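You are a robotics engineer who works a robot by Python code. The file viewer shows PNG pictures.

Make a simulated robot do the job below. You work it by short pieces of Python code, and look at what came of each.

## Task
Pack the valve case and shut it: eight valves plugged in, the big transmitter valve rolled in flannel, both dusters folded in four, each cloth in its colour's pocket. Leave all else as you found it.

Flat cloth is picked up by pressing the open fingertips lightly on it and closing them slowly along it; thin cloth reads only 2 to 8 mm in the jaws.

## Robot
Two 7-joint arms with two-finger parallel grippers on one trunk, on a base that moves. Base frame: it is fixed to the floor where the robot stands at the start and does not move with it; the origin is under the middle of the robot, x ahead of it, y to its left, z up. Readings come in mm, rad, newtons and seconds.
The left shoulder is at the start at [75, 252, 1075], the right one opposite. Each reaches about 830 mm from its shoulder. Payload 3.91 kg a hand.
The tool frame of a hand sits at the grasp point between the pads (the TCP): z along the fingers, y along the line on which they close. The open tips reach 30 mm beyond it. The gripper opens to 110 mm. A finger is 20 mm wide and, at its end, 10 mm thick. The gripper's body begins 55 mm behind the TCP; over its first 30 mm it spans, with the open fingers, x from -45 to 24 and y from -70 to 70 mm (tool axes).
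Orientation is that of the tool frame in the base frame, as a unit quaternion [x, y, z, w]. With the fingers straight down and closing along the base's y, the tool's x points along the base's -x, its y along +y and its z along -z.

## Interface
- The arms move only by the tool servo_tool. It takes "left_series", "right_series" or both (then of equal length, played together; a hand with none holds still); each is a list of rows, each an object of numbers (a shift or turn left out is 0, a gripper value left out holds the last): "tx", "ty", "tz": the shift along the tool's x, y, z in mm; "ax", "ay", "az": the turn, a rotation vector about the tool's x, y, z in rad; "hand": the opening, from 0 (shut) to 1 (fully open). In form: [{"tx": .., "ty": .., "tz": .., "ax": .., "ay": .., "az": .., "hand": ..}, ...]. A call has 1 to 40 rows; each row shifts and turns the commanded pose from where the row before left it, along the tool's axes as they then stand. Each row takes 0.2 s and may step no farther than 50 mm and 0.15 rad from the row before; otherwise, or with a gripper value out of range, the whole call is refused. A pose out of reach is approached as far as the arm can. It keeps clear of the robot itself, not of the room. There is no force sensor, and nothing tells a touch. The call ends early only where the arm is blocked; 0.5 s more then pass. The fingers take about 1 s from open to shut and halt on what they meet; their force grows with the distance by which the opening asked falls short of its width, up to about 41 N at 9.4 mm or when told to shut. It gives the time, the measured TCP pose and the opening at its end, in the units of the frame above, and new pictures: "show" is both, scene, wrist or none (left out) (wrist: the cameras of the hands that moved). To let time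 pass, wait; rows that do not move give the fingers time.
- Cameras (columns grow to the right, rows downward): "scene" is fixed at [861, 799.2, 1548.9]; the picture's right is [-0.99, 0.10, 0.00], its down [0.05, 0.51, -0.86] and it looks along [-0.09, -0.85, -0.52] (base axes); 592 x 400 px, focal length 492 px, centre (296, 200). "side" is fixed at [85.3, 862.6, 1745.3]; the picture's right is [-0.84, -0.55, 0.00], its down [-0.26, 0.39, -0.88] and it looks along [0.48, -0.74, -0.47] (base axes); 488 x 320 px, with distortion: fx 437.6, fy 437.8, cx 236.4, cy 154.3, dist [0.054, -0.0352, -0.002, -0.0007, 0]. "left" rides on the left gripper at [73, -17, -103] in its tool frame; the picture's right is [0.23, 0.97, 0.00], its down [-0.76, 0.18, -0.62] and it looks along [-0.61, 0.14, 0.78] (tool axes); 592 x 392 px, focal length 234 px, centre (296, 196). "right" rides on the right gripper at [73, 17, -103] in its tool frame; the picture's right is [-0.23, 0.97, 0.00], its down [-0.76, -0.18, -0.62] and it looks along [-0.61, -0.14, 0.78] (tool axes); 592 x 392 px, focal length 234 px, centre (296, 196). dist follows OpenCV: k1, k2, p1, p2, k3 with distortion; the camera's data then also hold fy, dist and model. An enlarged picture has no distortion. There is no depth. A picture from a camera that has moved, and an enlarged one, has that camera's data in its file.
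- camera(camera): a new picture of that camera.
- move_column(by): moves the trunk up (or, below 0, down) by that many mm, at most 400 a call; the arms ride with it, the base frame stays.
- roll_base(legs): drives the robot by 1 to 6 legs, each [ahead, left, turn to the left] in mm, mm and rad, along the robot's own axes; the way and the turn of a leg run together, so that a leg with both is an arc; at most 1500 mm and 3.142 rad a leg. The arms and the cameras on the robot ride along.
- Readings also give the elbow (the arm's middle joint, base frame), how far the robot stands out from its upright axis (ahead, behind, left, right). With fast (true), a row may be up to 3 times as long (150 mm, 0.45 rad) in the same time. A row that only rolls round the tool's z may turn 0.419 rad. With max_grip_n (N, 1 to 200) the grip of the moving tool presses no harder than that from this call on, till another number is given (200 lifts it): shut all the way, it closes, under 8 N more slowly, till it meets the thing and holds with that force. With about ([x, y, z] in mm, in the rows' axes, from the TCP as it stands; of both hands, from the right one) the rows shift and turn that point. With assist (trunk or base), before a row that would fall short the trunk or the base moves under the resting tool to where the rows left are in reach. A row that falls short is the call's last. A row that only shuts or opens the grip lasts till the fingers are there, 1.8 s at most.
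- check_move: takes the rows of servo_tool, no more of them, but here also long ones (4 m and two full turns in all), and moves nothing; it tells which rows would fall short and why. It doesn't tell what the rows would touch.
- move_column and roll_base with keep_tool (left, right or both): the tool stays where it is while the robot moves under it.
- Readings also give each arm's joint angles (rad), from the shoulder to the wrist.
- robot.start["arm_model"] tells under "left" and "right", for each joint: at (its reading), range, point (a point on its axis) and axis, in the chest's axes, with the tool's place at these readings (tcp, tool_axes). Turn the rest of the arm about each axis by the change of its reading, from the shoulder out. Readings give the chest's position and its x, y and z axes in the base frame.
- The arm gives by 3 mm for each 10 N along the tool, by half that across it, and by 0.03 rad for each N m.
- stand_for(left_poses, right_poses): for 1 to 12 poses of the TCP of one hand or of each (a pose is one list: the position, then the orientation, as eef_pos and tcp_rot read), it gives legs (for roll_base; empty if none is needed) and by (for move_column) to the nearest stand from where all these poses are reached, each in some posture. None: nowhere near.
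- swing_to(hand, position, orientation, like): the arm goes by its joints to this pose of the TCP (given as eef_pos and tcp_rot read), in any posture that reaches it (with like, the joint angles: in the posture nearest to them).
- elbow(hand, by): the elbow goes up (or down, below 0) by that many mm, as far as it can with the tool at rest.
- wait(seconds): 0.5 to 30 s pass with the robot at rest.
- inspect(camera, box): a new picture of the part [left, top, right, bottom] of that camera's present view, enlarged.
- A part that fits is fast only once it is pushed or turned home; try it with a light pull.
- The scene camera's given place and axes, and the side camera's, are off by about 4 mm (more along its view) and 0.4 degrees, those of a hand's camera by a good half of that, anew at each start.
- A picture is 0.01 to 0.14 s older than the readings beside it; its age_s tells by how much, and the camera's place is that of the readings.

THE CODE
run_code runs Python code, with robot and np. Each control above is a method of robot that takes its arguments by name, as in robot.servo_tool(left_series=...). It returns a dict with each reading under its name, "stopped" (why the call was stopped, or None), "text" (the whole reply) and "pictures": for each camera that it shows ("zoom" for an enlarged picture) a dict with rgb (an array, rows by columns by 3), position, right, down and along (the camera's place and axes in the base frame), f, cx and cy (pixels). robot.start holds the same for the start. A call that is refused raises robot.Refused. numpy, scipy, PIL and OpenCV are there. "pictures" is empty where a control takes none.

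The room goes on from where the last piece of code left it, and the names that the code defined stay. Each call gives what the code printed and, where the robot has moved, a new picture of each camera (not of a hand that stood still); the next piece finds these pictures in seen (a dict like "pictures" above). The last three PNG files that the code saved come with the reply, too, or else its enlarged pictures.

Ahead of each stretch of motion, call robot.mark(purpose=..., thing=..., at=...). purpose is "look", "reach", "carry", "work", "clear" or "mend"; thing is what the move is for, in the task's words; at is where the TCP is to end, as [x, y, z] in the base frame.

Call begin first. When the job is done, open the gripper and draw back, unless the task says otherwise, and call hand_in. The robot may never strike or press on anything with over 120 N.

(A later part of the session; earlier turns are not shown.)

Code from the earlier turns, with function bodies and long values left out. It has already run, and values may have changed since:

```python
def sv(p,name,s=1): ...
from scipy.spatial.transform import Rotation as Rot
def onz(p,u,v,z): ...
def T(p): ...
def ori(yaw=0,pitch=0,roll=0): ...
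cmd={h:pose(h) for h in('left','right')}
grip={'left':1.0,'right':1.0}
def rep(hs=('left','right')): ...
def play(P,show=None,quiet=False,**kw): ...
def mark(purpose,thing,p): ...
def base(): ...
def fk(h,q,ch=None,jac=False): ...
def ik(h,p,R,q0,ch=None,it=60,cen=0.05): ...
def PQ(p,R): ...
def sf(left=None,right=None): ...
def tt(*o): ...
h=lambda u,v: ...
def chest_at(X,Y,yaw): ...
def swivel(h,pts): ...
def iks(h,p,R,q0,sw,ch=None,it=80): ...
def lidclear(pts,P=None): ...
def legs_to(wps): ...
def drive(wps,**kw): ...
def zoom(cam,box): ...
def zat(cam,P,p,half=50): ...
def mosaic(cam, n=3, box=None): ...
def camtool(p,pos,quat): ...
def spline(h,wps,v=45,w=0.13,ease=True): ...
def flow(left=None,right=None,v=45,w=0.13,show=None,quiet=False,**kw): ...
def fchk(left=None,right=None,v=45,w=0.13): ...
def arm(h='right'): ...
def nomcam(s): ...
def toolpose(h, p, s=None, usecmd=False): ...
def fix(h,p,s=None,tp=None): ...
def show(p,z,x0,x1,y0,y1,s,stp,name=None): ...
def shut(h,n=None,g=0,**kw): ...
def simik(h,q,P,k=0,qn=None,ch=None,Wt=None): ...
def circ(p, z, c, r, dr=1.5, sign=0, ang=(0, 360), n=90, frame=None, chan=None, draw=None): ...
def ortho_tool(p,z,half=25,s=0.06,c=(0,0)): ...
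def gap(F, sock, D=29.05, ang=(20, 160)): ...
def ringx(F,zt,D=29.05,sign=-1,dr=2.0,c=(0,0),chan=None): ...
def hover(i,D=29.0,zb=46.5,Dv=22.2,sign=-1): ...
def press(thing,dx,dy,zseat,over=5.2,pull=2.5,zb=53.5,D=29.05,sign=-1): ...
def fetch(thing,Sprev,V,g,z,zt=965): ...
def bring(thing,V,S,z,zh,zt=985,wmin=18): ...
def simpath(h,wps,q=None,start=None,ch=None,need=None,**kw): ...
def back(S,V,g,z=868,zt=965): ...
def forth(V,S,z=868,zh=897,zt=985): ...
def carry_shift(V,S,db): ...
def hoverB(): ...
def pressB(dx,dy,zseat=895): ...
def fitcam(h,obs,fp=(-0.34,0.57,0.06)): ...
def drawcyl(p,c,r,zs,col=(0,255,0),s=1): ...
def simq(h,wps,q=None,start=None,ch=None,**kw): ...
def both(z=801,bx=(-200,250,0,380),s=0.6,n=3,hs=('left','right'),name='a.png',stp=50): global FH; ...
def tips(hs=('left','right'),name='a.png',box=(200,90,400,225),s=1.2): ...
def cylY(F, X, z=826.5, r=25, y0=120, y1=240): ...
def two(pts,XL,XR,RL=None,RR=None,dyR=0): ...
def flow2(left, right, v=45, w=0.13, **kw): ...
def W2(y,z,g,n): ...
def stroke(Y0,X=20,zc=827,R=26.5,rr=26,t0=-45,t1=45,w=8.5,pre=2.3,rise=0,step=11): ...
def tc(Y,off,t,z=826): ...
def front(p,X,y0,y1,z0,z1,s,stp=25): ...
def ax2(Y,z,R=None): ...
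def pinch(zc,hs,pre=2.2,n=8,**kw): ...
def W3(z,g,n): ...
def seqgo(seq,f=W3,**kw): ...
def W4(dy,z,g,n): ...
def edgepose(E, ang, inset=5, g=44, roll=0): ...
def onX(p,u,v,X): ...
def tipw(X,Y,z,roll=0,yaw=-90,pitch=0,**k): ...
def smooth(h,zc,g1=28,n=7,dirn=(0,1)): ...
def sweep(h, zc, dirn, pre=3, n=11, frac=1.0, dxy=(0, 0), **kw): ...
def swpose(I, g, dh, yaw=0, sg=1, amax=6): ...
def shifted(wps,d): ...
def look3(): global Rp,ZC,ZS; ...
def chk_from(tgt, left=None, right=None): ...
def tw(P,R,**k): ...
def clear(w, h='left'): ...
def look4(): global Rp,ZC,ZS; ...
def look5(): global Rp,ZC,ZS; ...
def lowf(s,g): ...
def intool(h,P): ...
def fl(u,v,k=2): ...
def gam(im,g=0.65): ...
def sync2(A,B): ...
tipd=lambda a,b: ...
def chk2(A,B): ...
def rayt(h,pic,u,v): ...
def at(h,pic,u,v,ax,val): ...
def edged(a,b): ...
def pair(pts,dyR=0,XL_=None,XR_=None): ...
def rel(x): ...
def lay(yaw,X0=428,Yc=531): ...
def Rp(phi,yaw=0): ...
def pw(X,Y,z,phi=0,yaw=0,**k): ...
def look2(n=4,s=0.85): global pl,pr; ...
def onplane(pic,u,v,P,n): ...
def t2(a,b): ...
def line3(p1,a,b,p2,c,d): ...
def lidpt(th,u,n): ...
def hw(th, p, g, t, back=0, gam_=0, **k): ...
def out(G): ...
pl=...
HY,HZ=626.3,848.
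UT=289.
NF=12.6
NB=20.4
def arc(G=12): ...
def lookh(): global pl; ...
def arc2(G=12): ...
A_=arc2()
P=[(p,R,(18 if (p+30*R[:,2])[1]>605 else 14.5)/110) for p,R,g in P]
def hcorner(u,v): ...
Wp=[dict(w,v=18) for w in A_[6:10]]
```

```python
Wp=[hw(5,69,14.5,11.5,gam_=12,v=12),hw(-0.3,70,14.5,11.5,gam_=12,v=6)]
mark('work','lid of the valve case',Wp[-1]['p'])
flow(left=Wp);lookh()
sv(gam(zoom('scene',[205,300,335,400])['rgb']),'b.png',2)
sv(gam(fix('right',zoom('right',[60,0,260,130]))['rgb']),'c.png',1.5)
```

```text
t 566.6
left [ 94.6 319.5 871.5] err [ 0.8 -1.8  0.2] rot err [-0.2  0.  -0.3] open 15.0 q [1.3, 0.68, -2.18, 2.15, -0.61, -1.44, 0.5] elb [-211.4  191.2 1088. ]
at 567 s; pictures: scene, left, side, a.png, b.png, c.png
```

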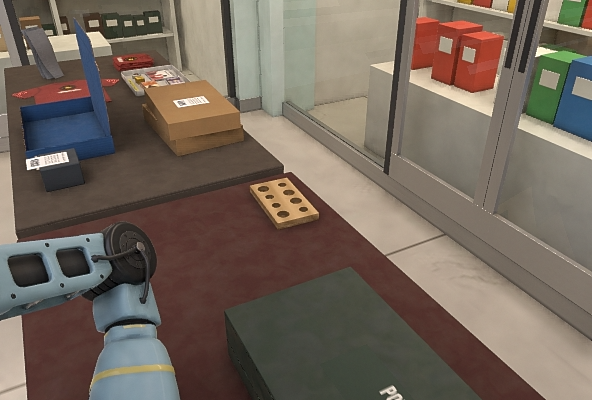

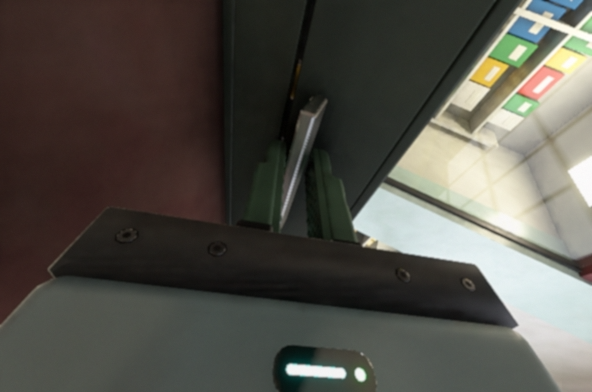

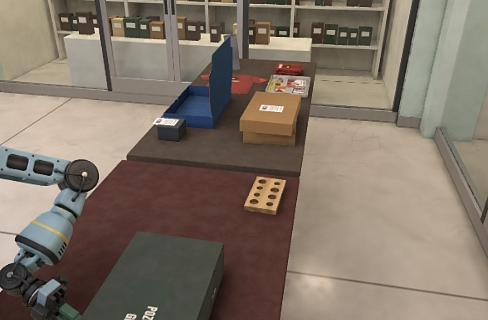

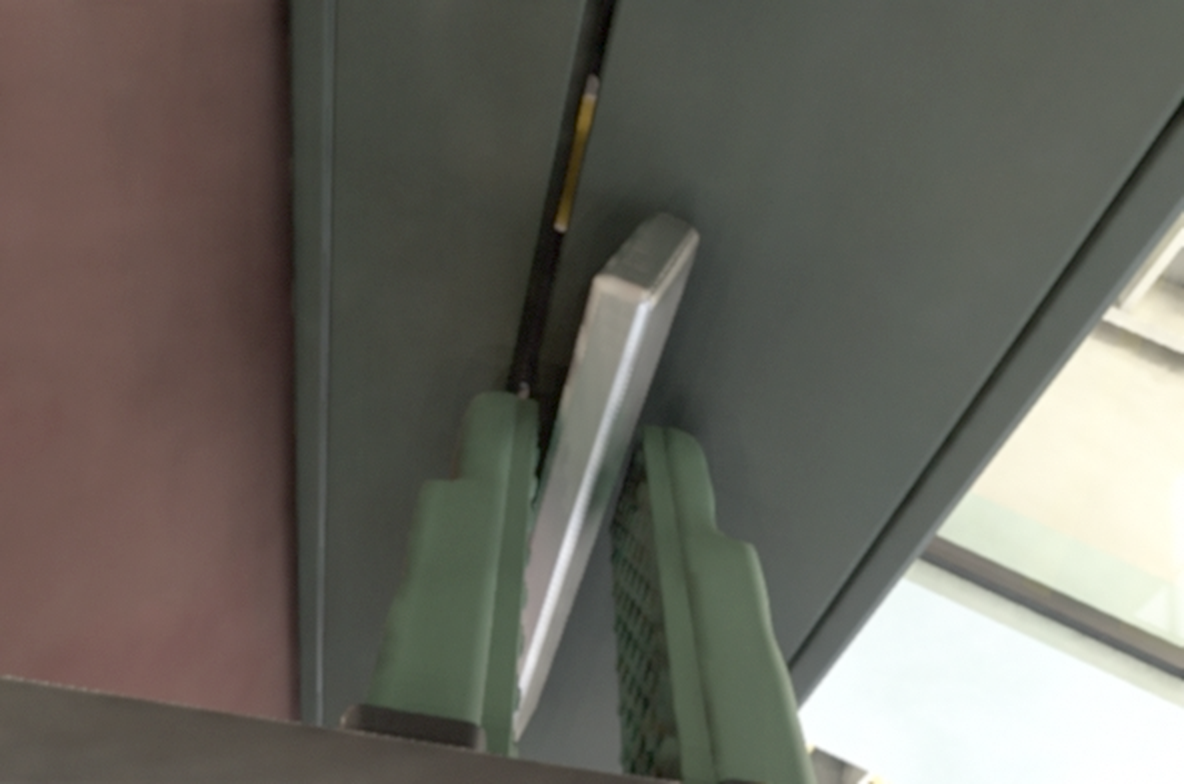

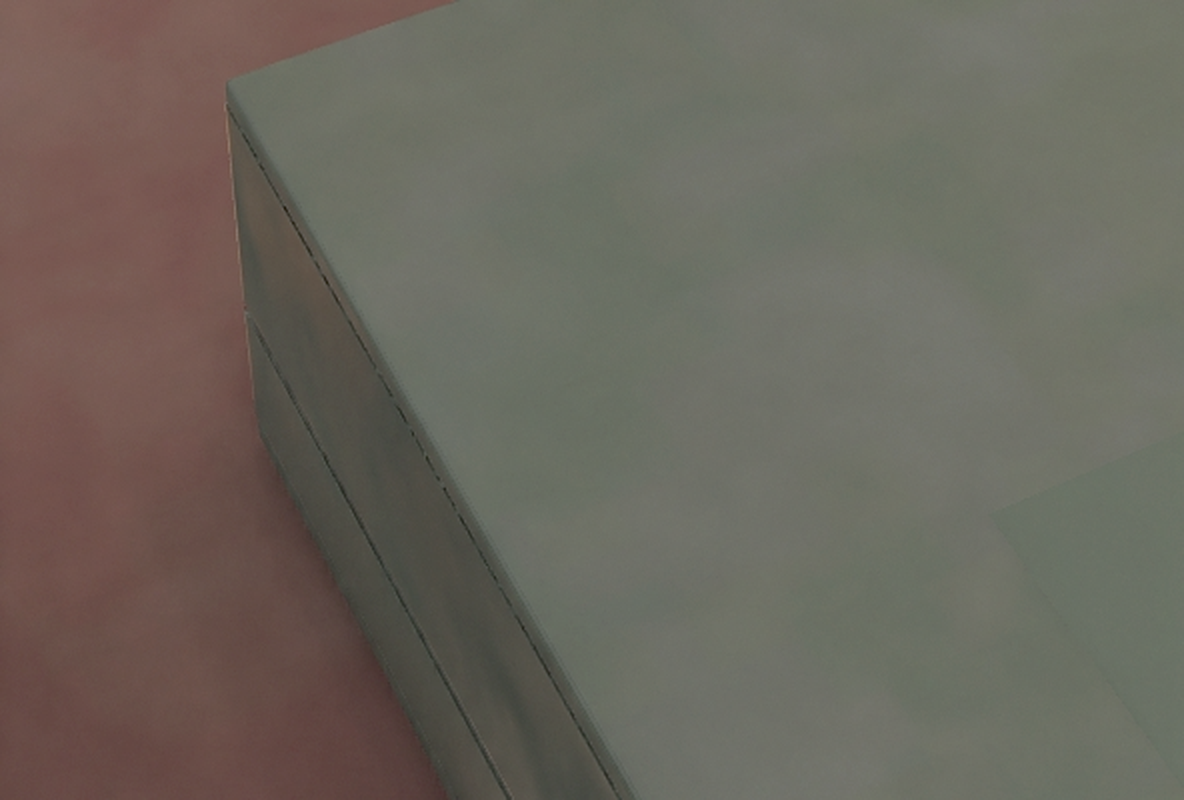

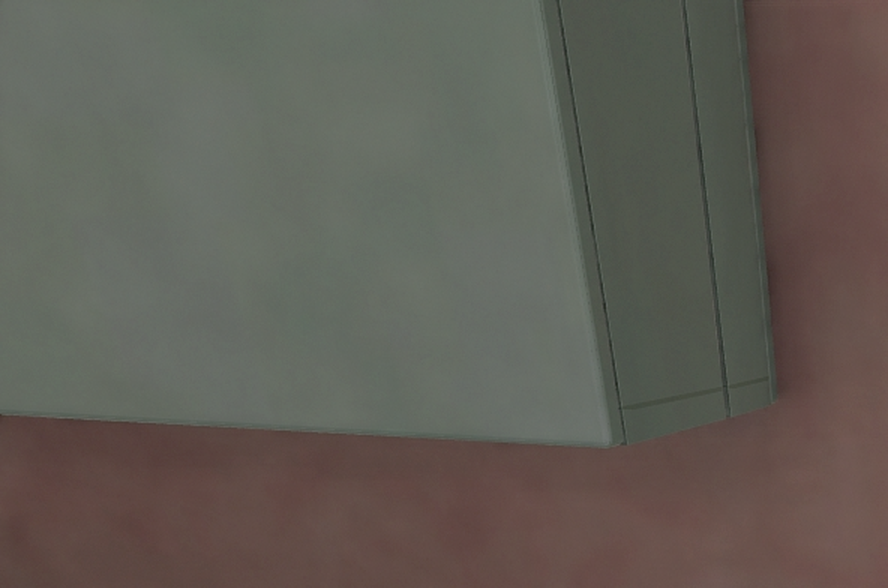

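```python
def onY(pic,u,v,Y):
    C=T(pic['position']);d=T(onz(pic,u,v,800))-C;return C+d*(Y-C[1])/d[1]
def slit(pic):
    im=pic['rgb'].astype(float).mean(2);out_=[]
    for v in(15,140,165):
        us=np.arange(240,340);prof=im[v-2:v+3,us].mean(0);out_.append((v,np.round(prof[::2]).astype(int).tolist()))
    return out_
a1,a2=onY(pl,581/2,20/2,357),onY(pl,613/2,20/2,357);print(a1,a2,onY(pl,520/2,320/2,357),onY(pl,545/2,320/2,357))
gap=a2[2]-a1[2];print(gap)
p,R=cmd['left'];dz=float(np.clip(gap,2,6))+0.5
mark('work','lid of the valve case',p-[0,0,dz])
play({'left':[(p-[0,0,dz*f_],R,grip['left']) for f_ in(0.4,0.8,1,1)]});lookh()
```

```text
[ 43.3 357.  843.1] [ 42.  357.  847.1] [ 86.6 357.  843.2] [ 84.7 357.  847.2]
3.9997609778206424
t 567.5
left [ 93.5 318.5 869.7] err [-0.2 -2.8  2.9] rot err [ 0.  -0.2 -0.2] open 15.3 q [1.29, 0.68, -2.18, 2.14, -0.62, -1.44, 0.51] elb [-209.9  190.3 1086.6]
at 568 s; pictures: scene, side, a.png, b.png
```

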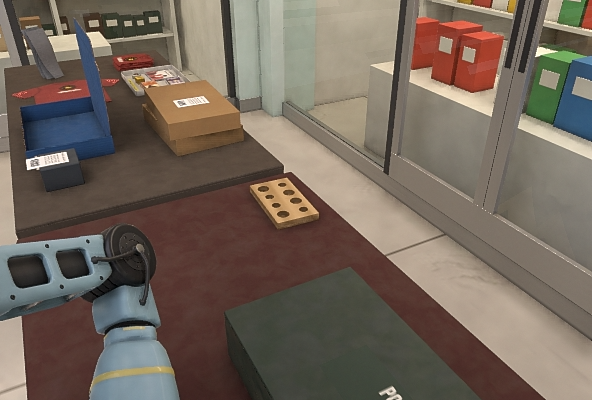

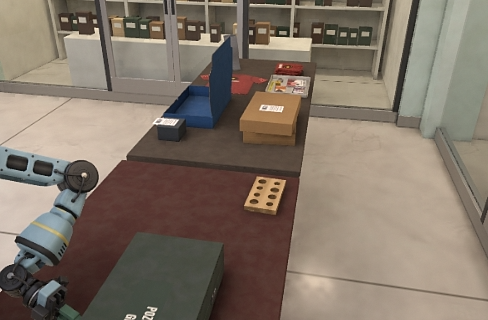

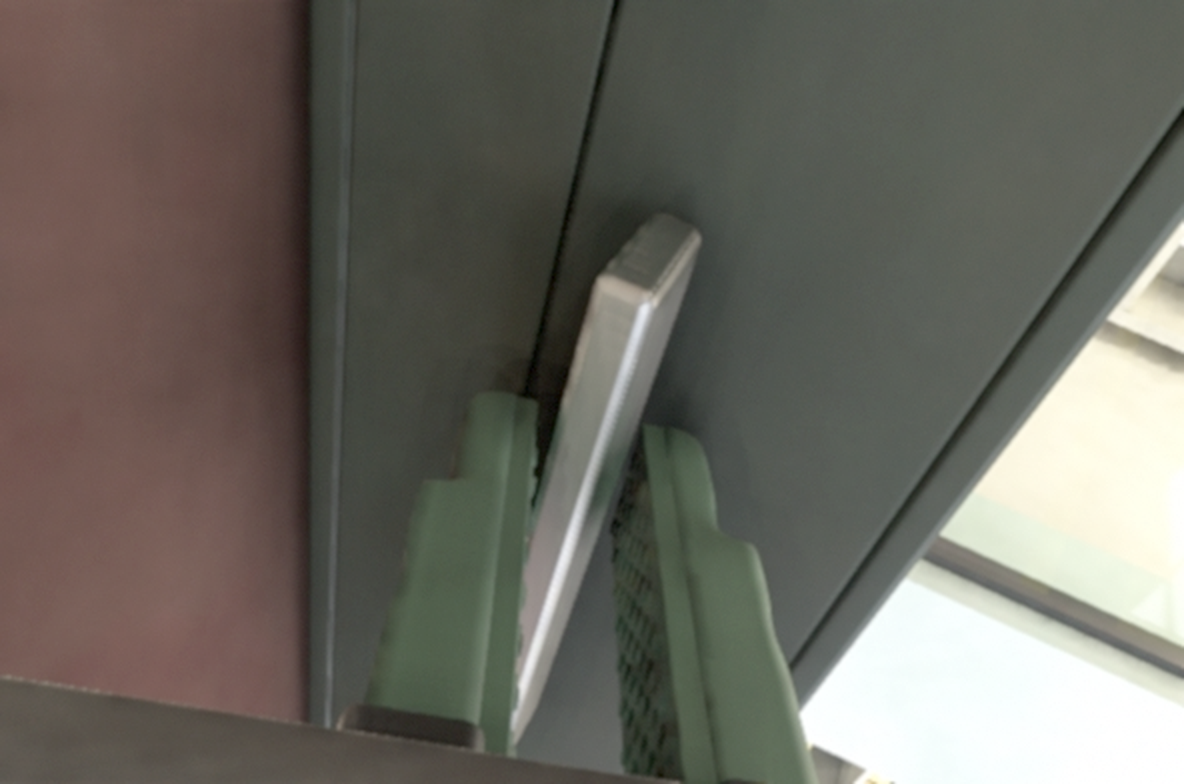

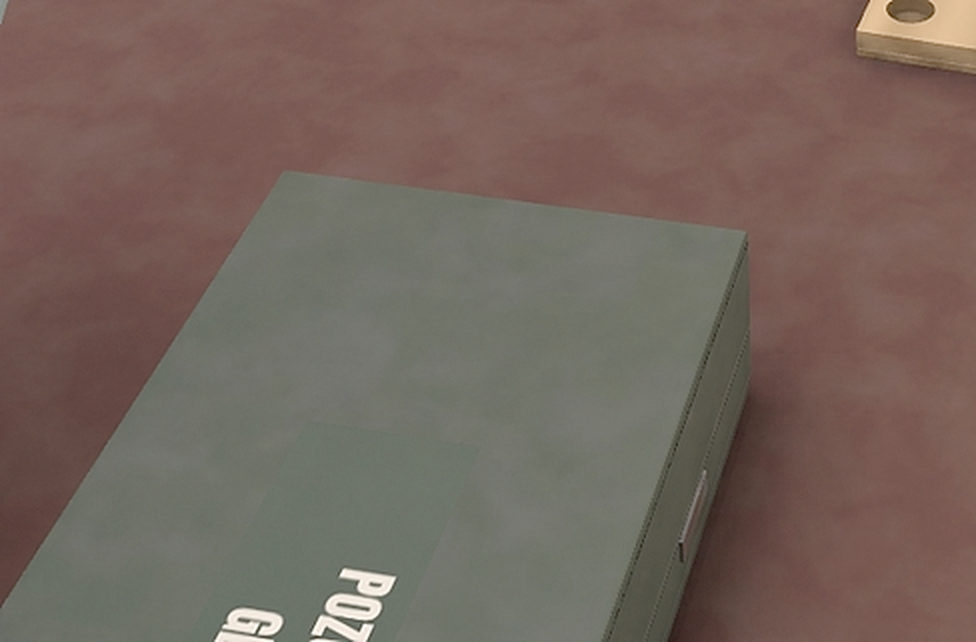

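```python
p,R=cmd['left']
def Rx_(a,G=12,yaw=-90): return Rot.from_euler('x',a,degrees=True).as_matrix()@ori(yaw,G,0)
Lw=[dict(p=p+[0,-3,1.5],R=R,g=24,n=2),dict(p=p+[-4,-24,3],R=R,g=30,v=10),tw([82,305,888],Rx_(56),g=45,v=20),tw([45,285,950],Rx_(34),g=85,v=28),tw([10,265,1000],Rx_(14,6),g=110,v=28)]
Rw=[pw(575,290,1020,3,15,g=110,v=10)]
P=spline('left',Lw)
for p_,R_,g_ in P:
    t_=p_+30*R_[:,2];print(np.round(t_),round(g_*110),'far tip Y',round(max((t_+s*R_[:,1]*(g_*55+10)+q*R_[:,0]*10)[1] for s in(-1,1) for q in(-1,1))),'body z',clear(dict(p=p_,R=R_))[2])
ok=fchk(left=Lw,right=Rw)
if ok:
    mark('clear','lid of the valve case',Lw[-1]['p'])
    flow(left=Lw,right=Rw)
    sv(gam(zoom('scene',[205,250,500,400])['rgb']),'a.png',2)
    sv(gam(robot.camera(camera='left')['pictures']['left']['rgb']),'b.png',2)
    sv(gam(zoom('side',[60,160,300,320])['rgb']),'c.png',2)
```

```text
[100. 348. 858.] 19 far tip Y 357 body z 18
[100. 342. 859.] 26 far tip Y 352 body z 20
[ 98. 333. 859.] 28 far tip Y 343 body z 20
[ 96. 324. 860.] 31 far tip Y 335 body z 22
[ 90. 314. 870.] 38 far tip Y 329 body z 43
[ 84. 307. 884.] 43 far tip Y 326 body z 67
[ 75. 300. 900.] 54 far tip Y 325 body z 95
[ 63. 294. 920.] 66 far tip Y 327 body z 128
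[ 51. 288. 941.] 79 far tip Y 329 body z 160
[ 39. 282. 959.] 89 far tip Y 330 body z 191
[ 27. 275. 976.] 98 far tip Y 329 body z 221
[ 16. 268. 992.] 106 far tip Y 329 body z 249
[  10.  265. 1000.] 110 far tip Y 328 body z 263
13 rows: left hand would fall short: row 8, 9, 10, 11, 12, 13 (row 8: joint 4 at its end (1 is at the shoulder); short by 15.0 mm and 0.07 rad; the last pose is in reach with the trunk moved by -200.0 mm; with assist the robot looks for a place from which the rows are in reach)
at 568 s; pictures: scene, side
```

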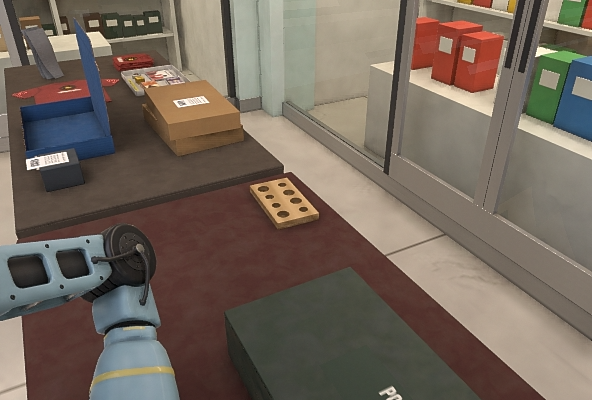

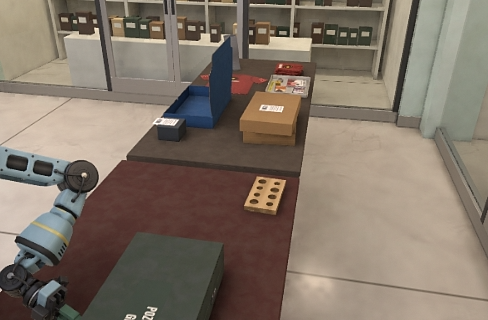

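```python
Lw=[dict(p=p+[0,-4,1.5],R=R,g=23,n=2),dict(p=p+[-2,-25,3],R=R,g=30,v=10),tw([96,305,895],Rx_(54),g=90,v=12)]
Rw=[dict(p=cmd['right'][0],R=cmd['right'][1],g=110,n=3)]
if fchk(left=Lw):
    mark('clear','lid of the valve case',Lw[-1]['p']-[0,180,0])
    flow(left=Lw,right=Rw)
    b=base();drive([(b[0],b[1]-180,b[2])]);rep()
    sv(gam(zoom('scene',[205,250,500,400])['rgb']),'a.png',2)
    sv(gam(mosaic('left',2,(0,0,592,270))['rgb']),'b.png',1.3)
    sv(gam(zoom('side',[60,160,300,320])['rgb']),'c.png',2)
```

```text
9 rows: every row is in reach
t 569.7
left [ 88.9 280.  910.3] err [-0.8 -1.2 -1.9] rot err [-0.2  0.2 -0. ] open 89.7 q [1.38, 0.79, -2.1, 2.43, -0.25, -1.44, 0.36] elb [-238.2  186.  1117.3]
right [ 576.4  334.1 1050.9] err [ 2.5 -1.5  1.5] rot err [0.2 0.  0.1] open 109.7 q [2.18, 1.31, -1.99, 2.13, -1.54, 1.28, 0.55] elb [ 798.3   74.2 1265.2]
t 571.8 base [ 232.7 -243.2   -0. ] stopped None out [480.0, 280.0, 545.0, 638.0]
left [ 88.8 100.5 911.7] err [0. 0. 0.] rot err [0. 0. 0.] open 89.7 q [1.38, 0.79, -2.1, 2.43, -0.25, -1.44, 0.36] elb [-237.4    7.7 1118.3]
right [ 574.4  157.3 1049.6] err [0. 0. 0.] rot err [0. 0. 0.] open 109.7 q [2.17, 1.31, -1.99, 2.13, -1.54, 1.28, 0.55] elb [ 799.7 -103.8 1267.6]
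at 572 s; pictures: scene, right, left, side, a.png, b.png, c.png
```

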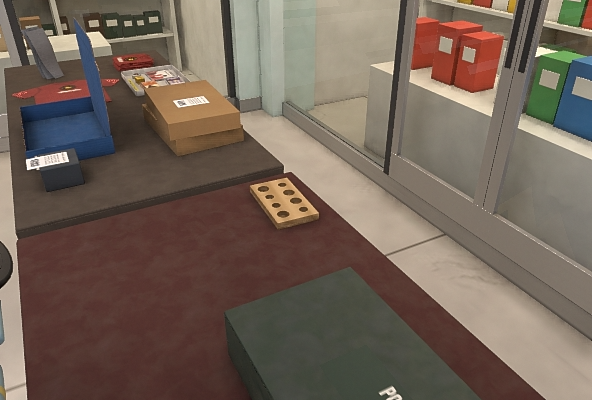

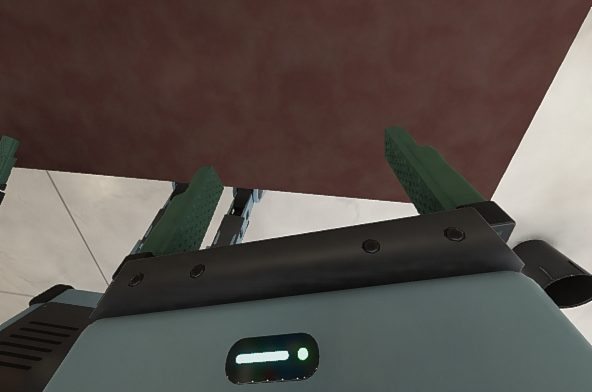

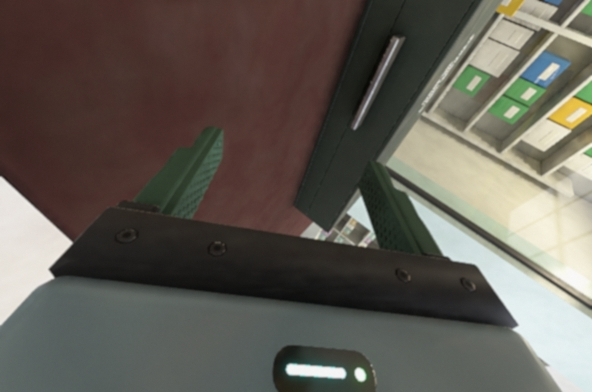

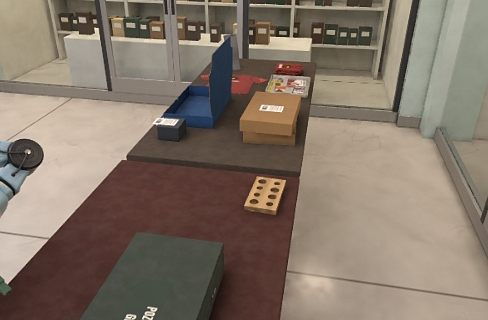

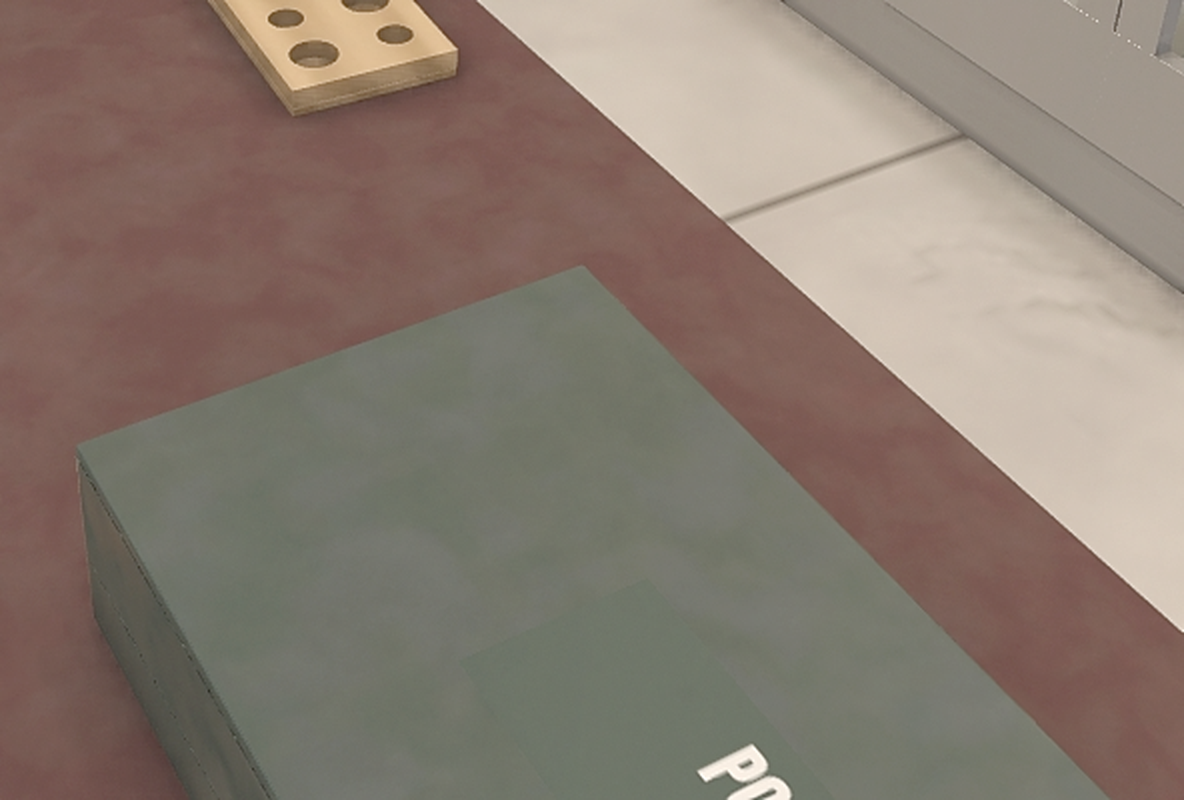

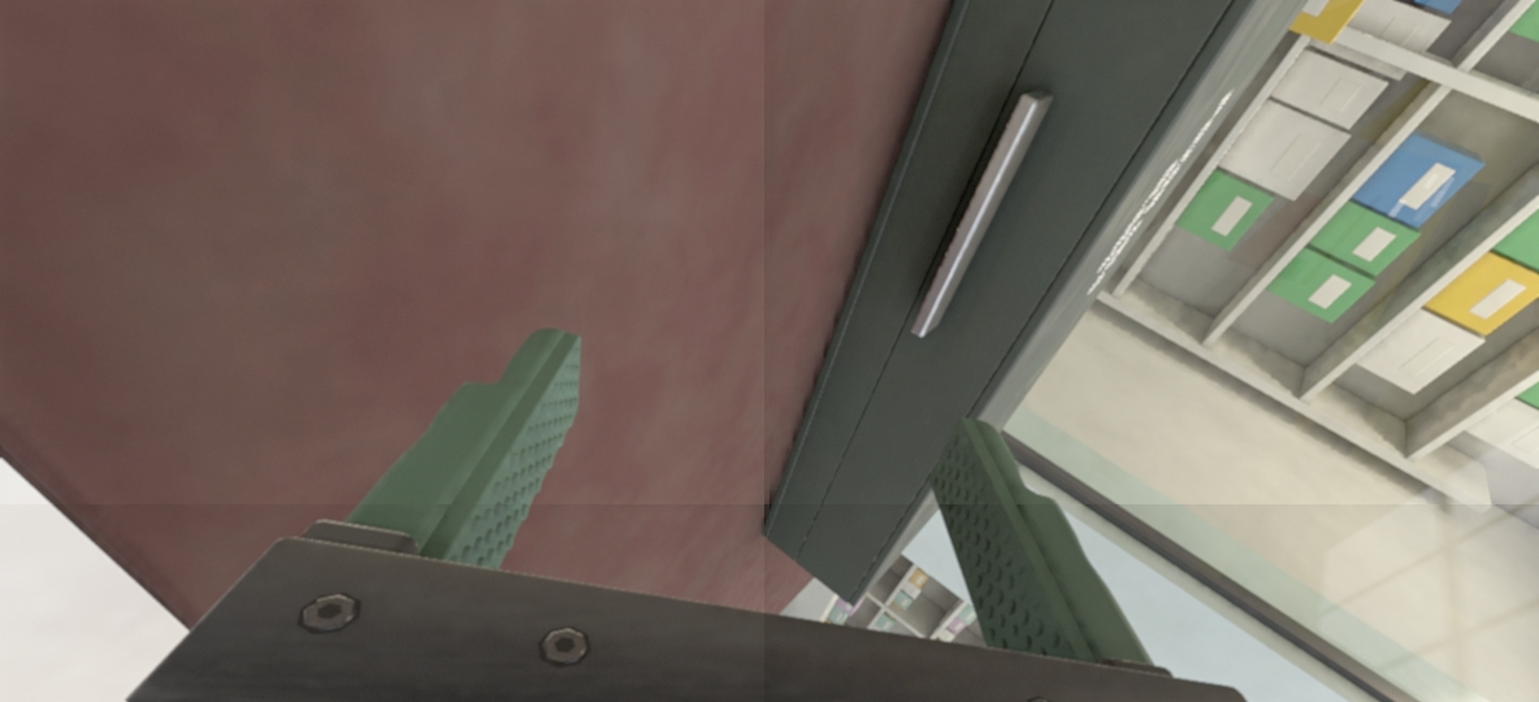

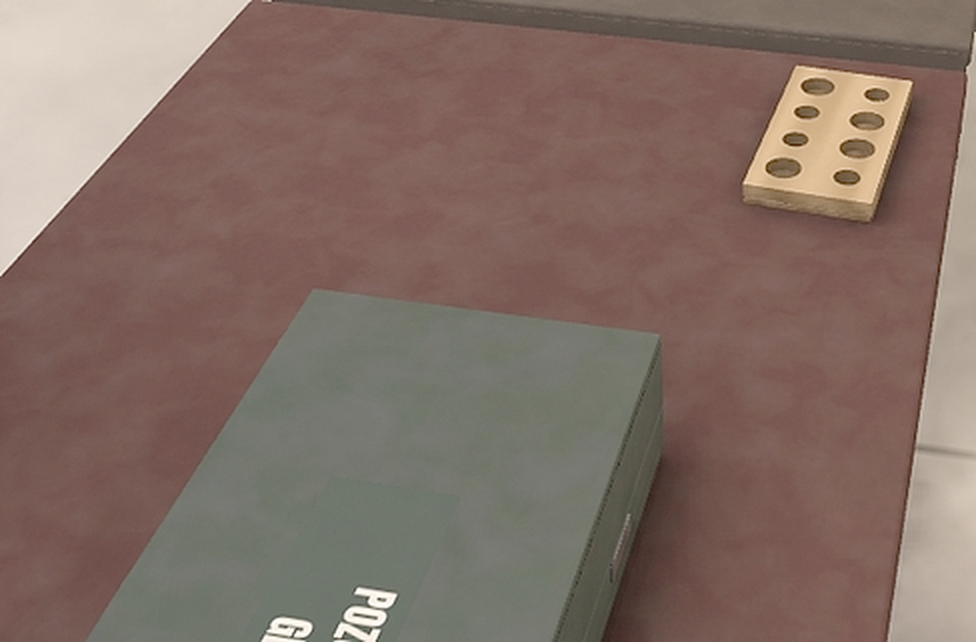

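```python
s0=robot.start['pictures'];a=robot.camera(camera='scene')['pictures']['scene'];d=robot.camera(camera='side')['pictures']['side']
sv(np.hstack([s0['scene']['rgb'],a['rgb']]),'a.png',1.5);sv(np.hstack([s0['side']['rgb'],d['rgb']]),'b.png',1.8)
```

```text
at 572 s; pictures: a.png, b.png
```

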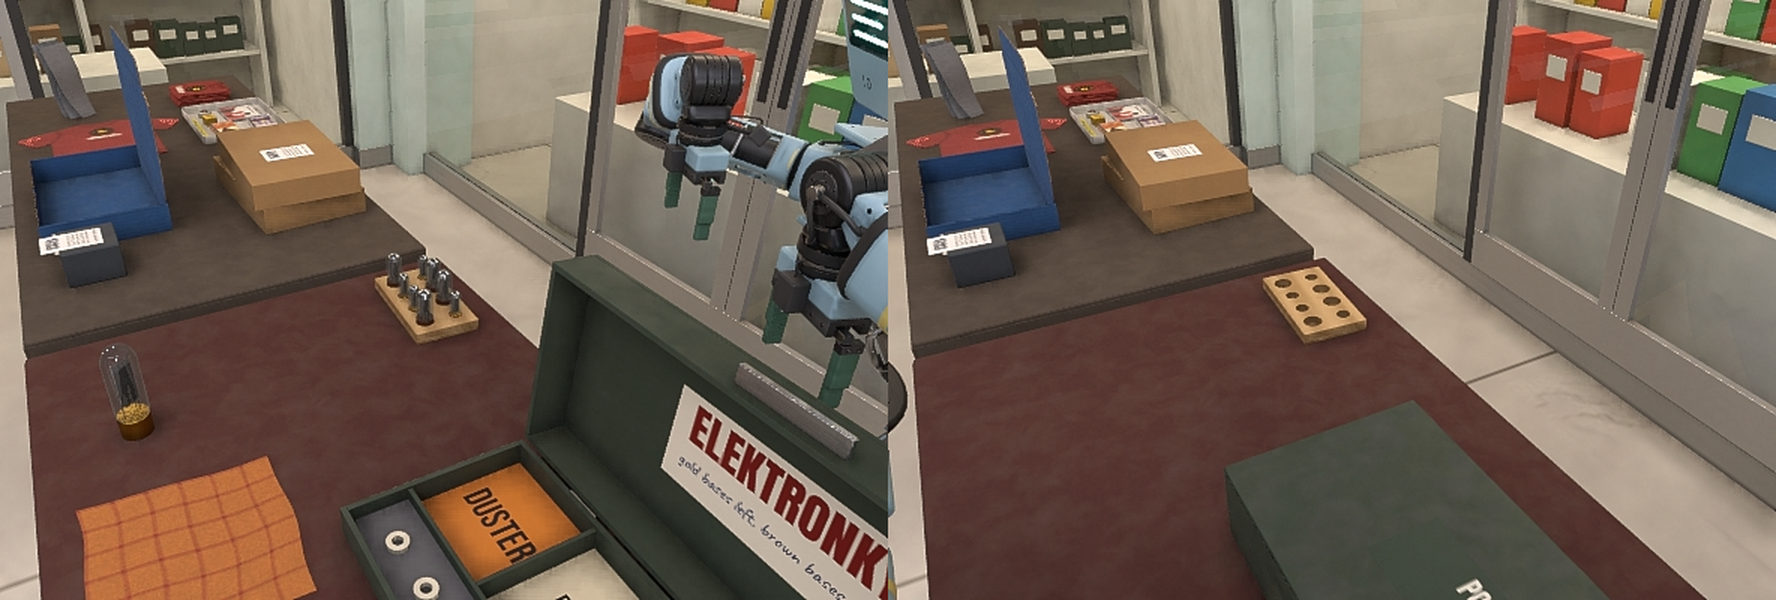

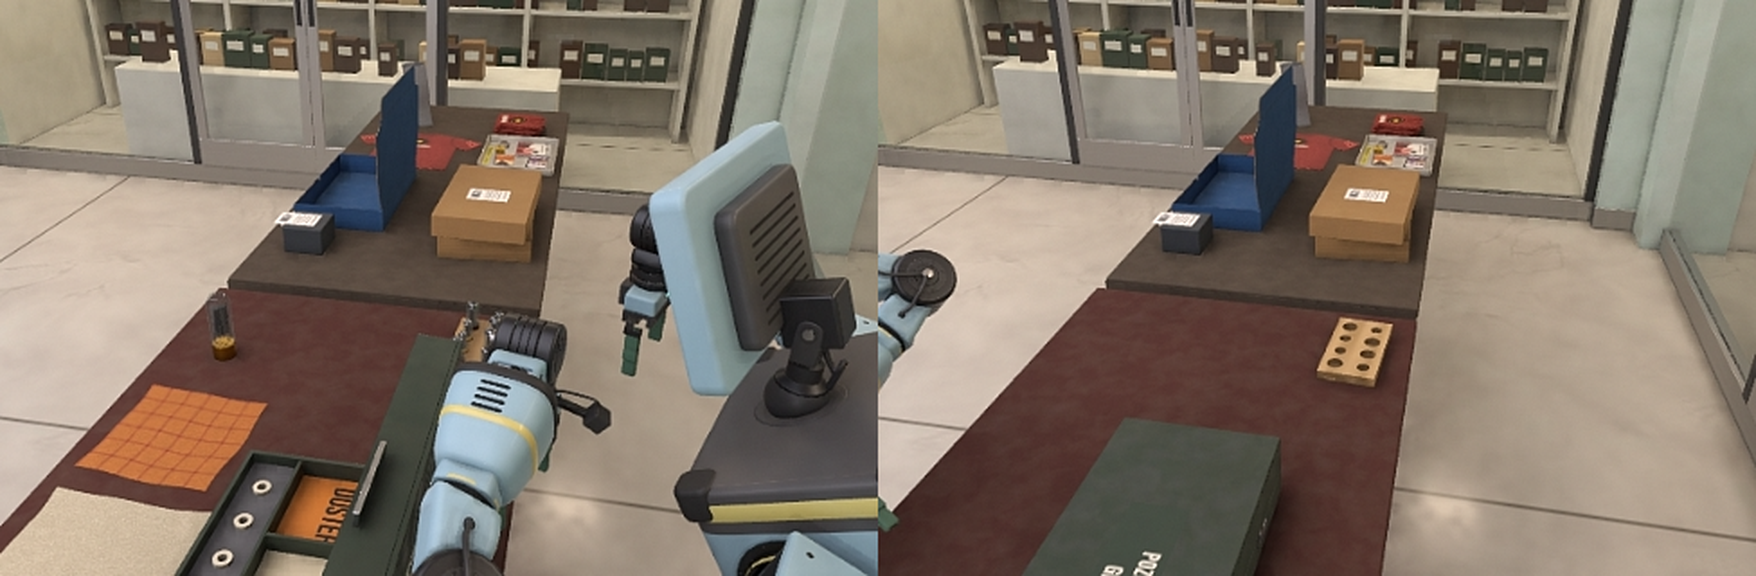

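Request:
hand_in()

```text
Handed in.
```

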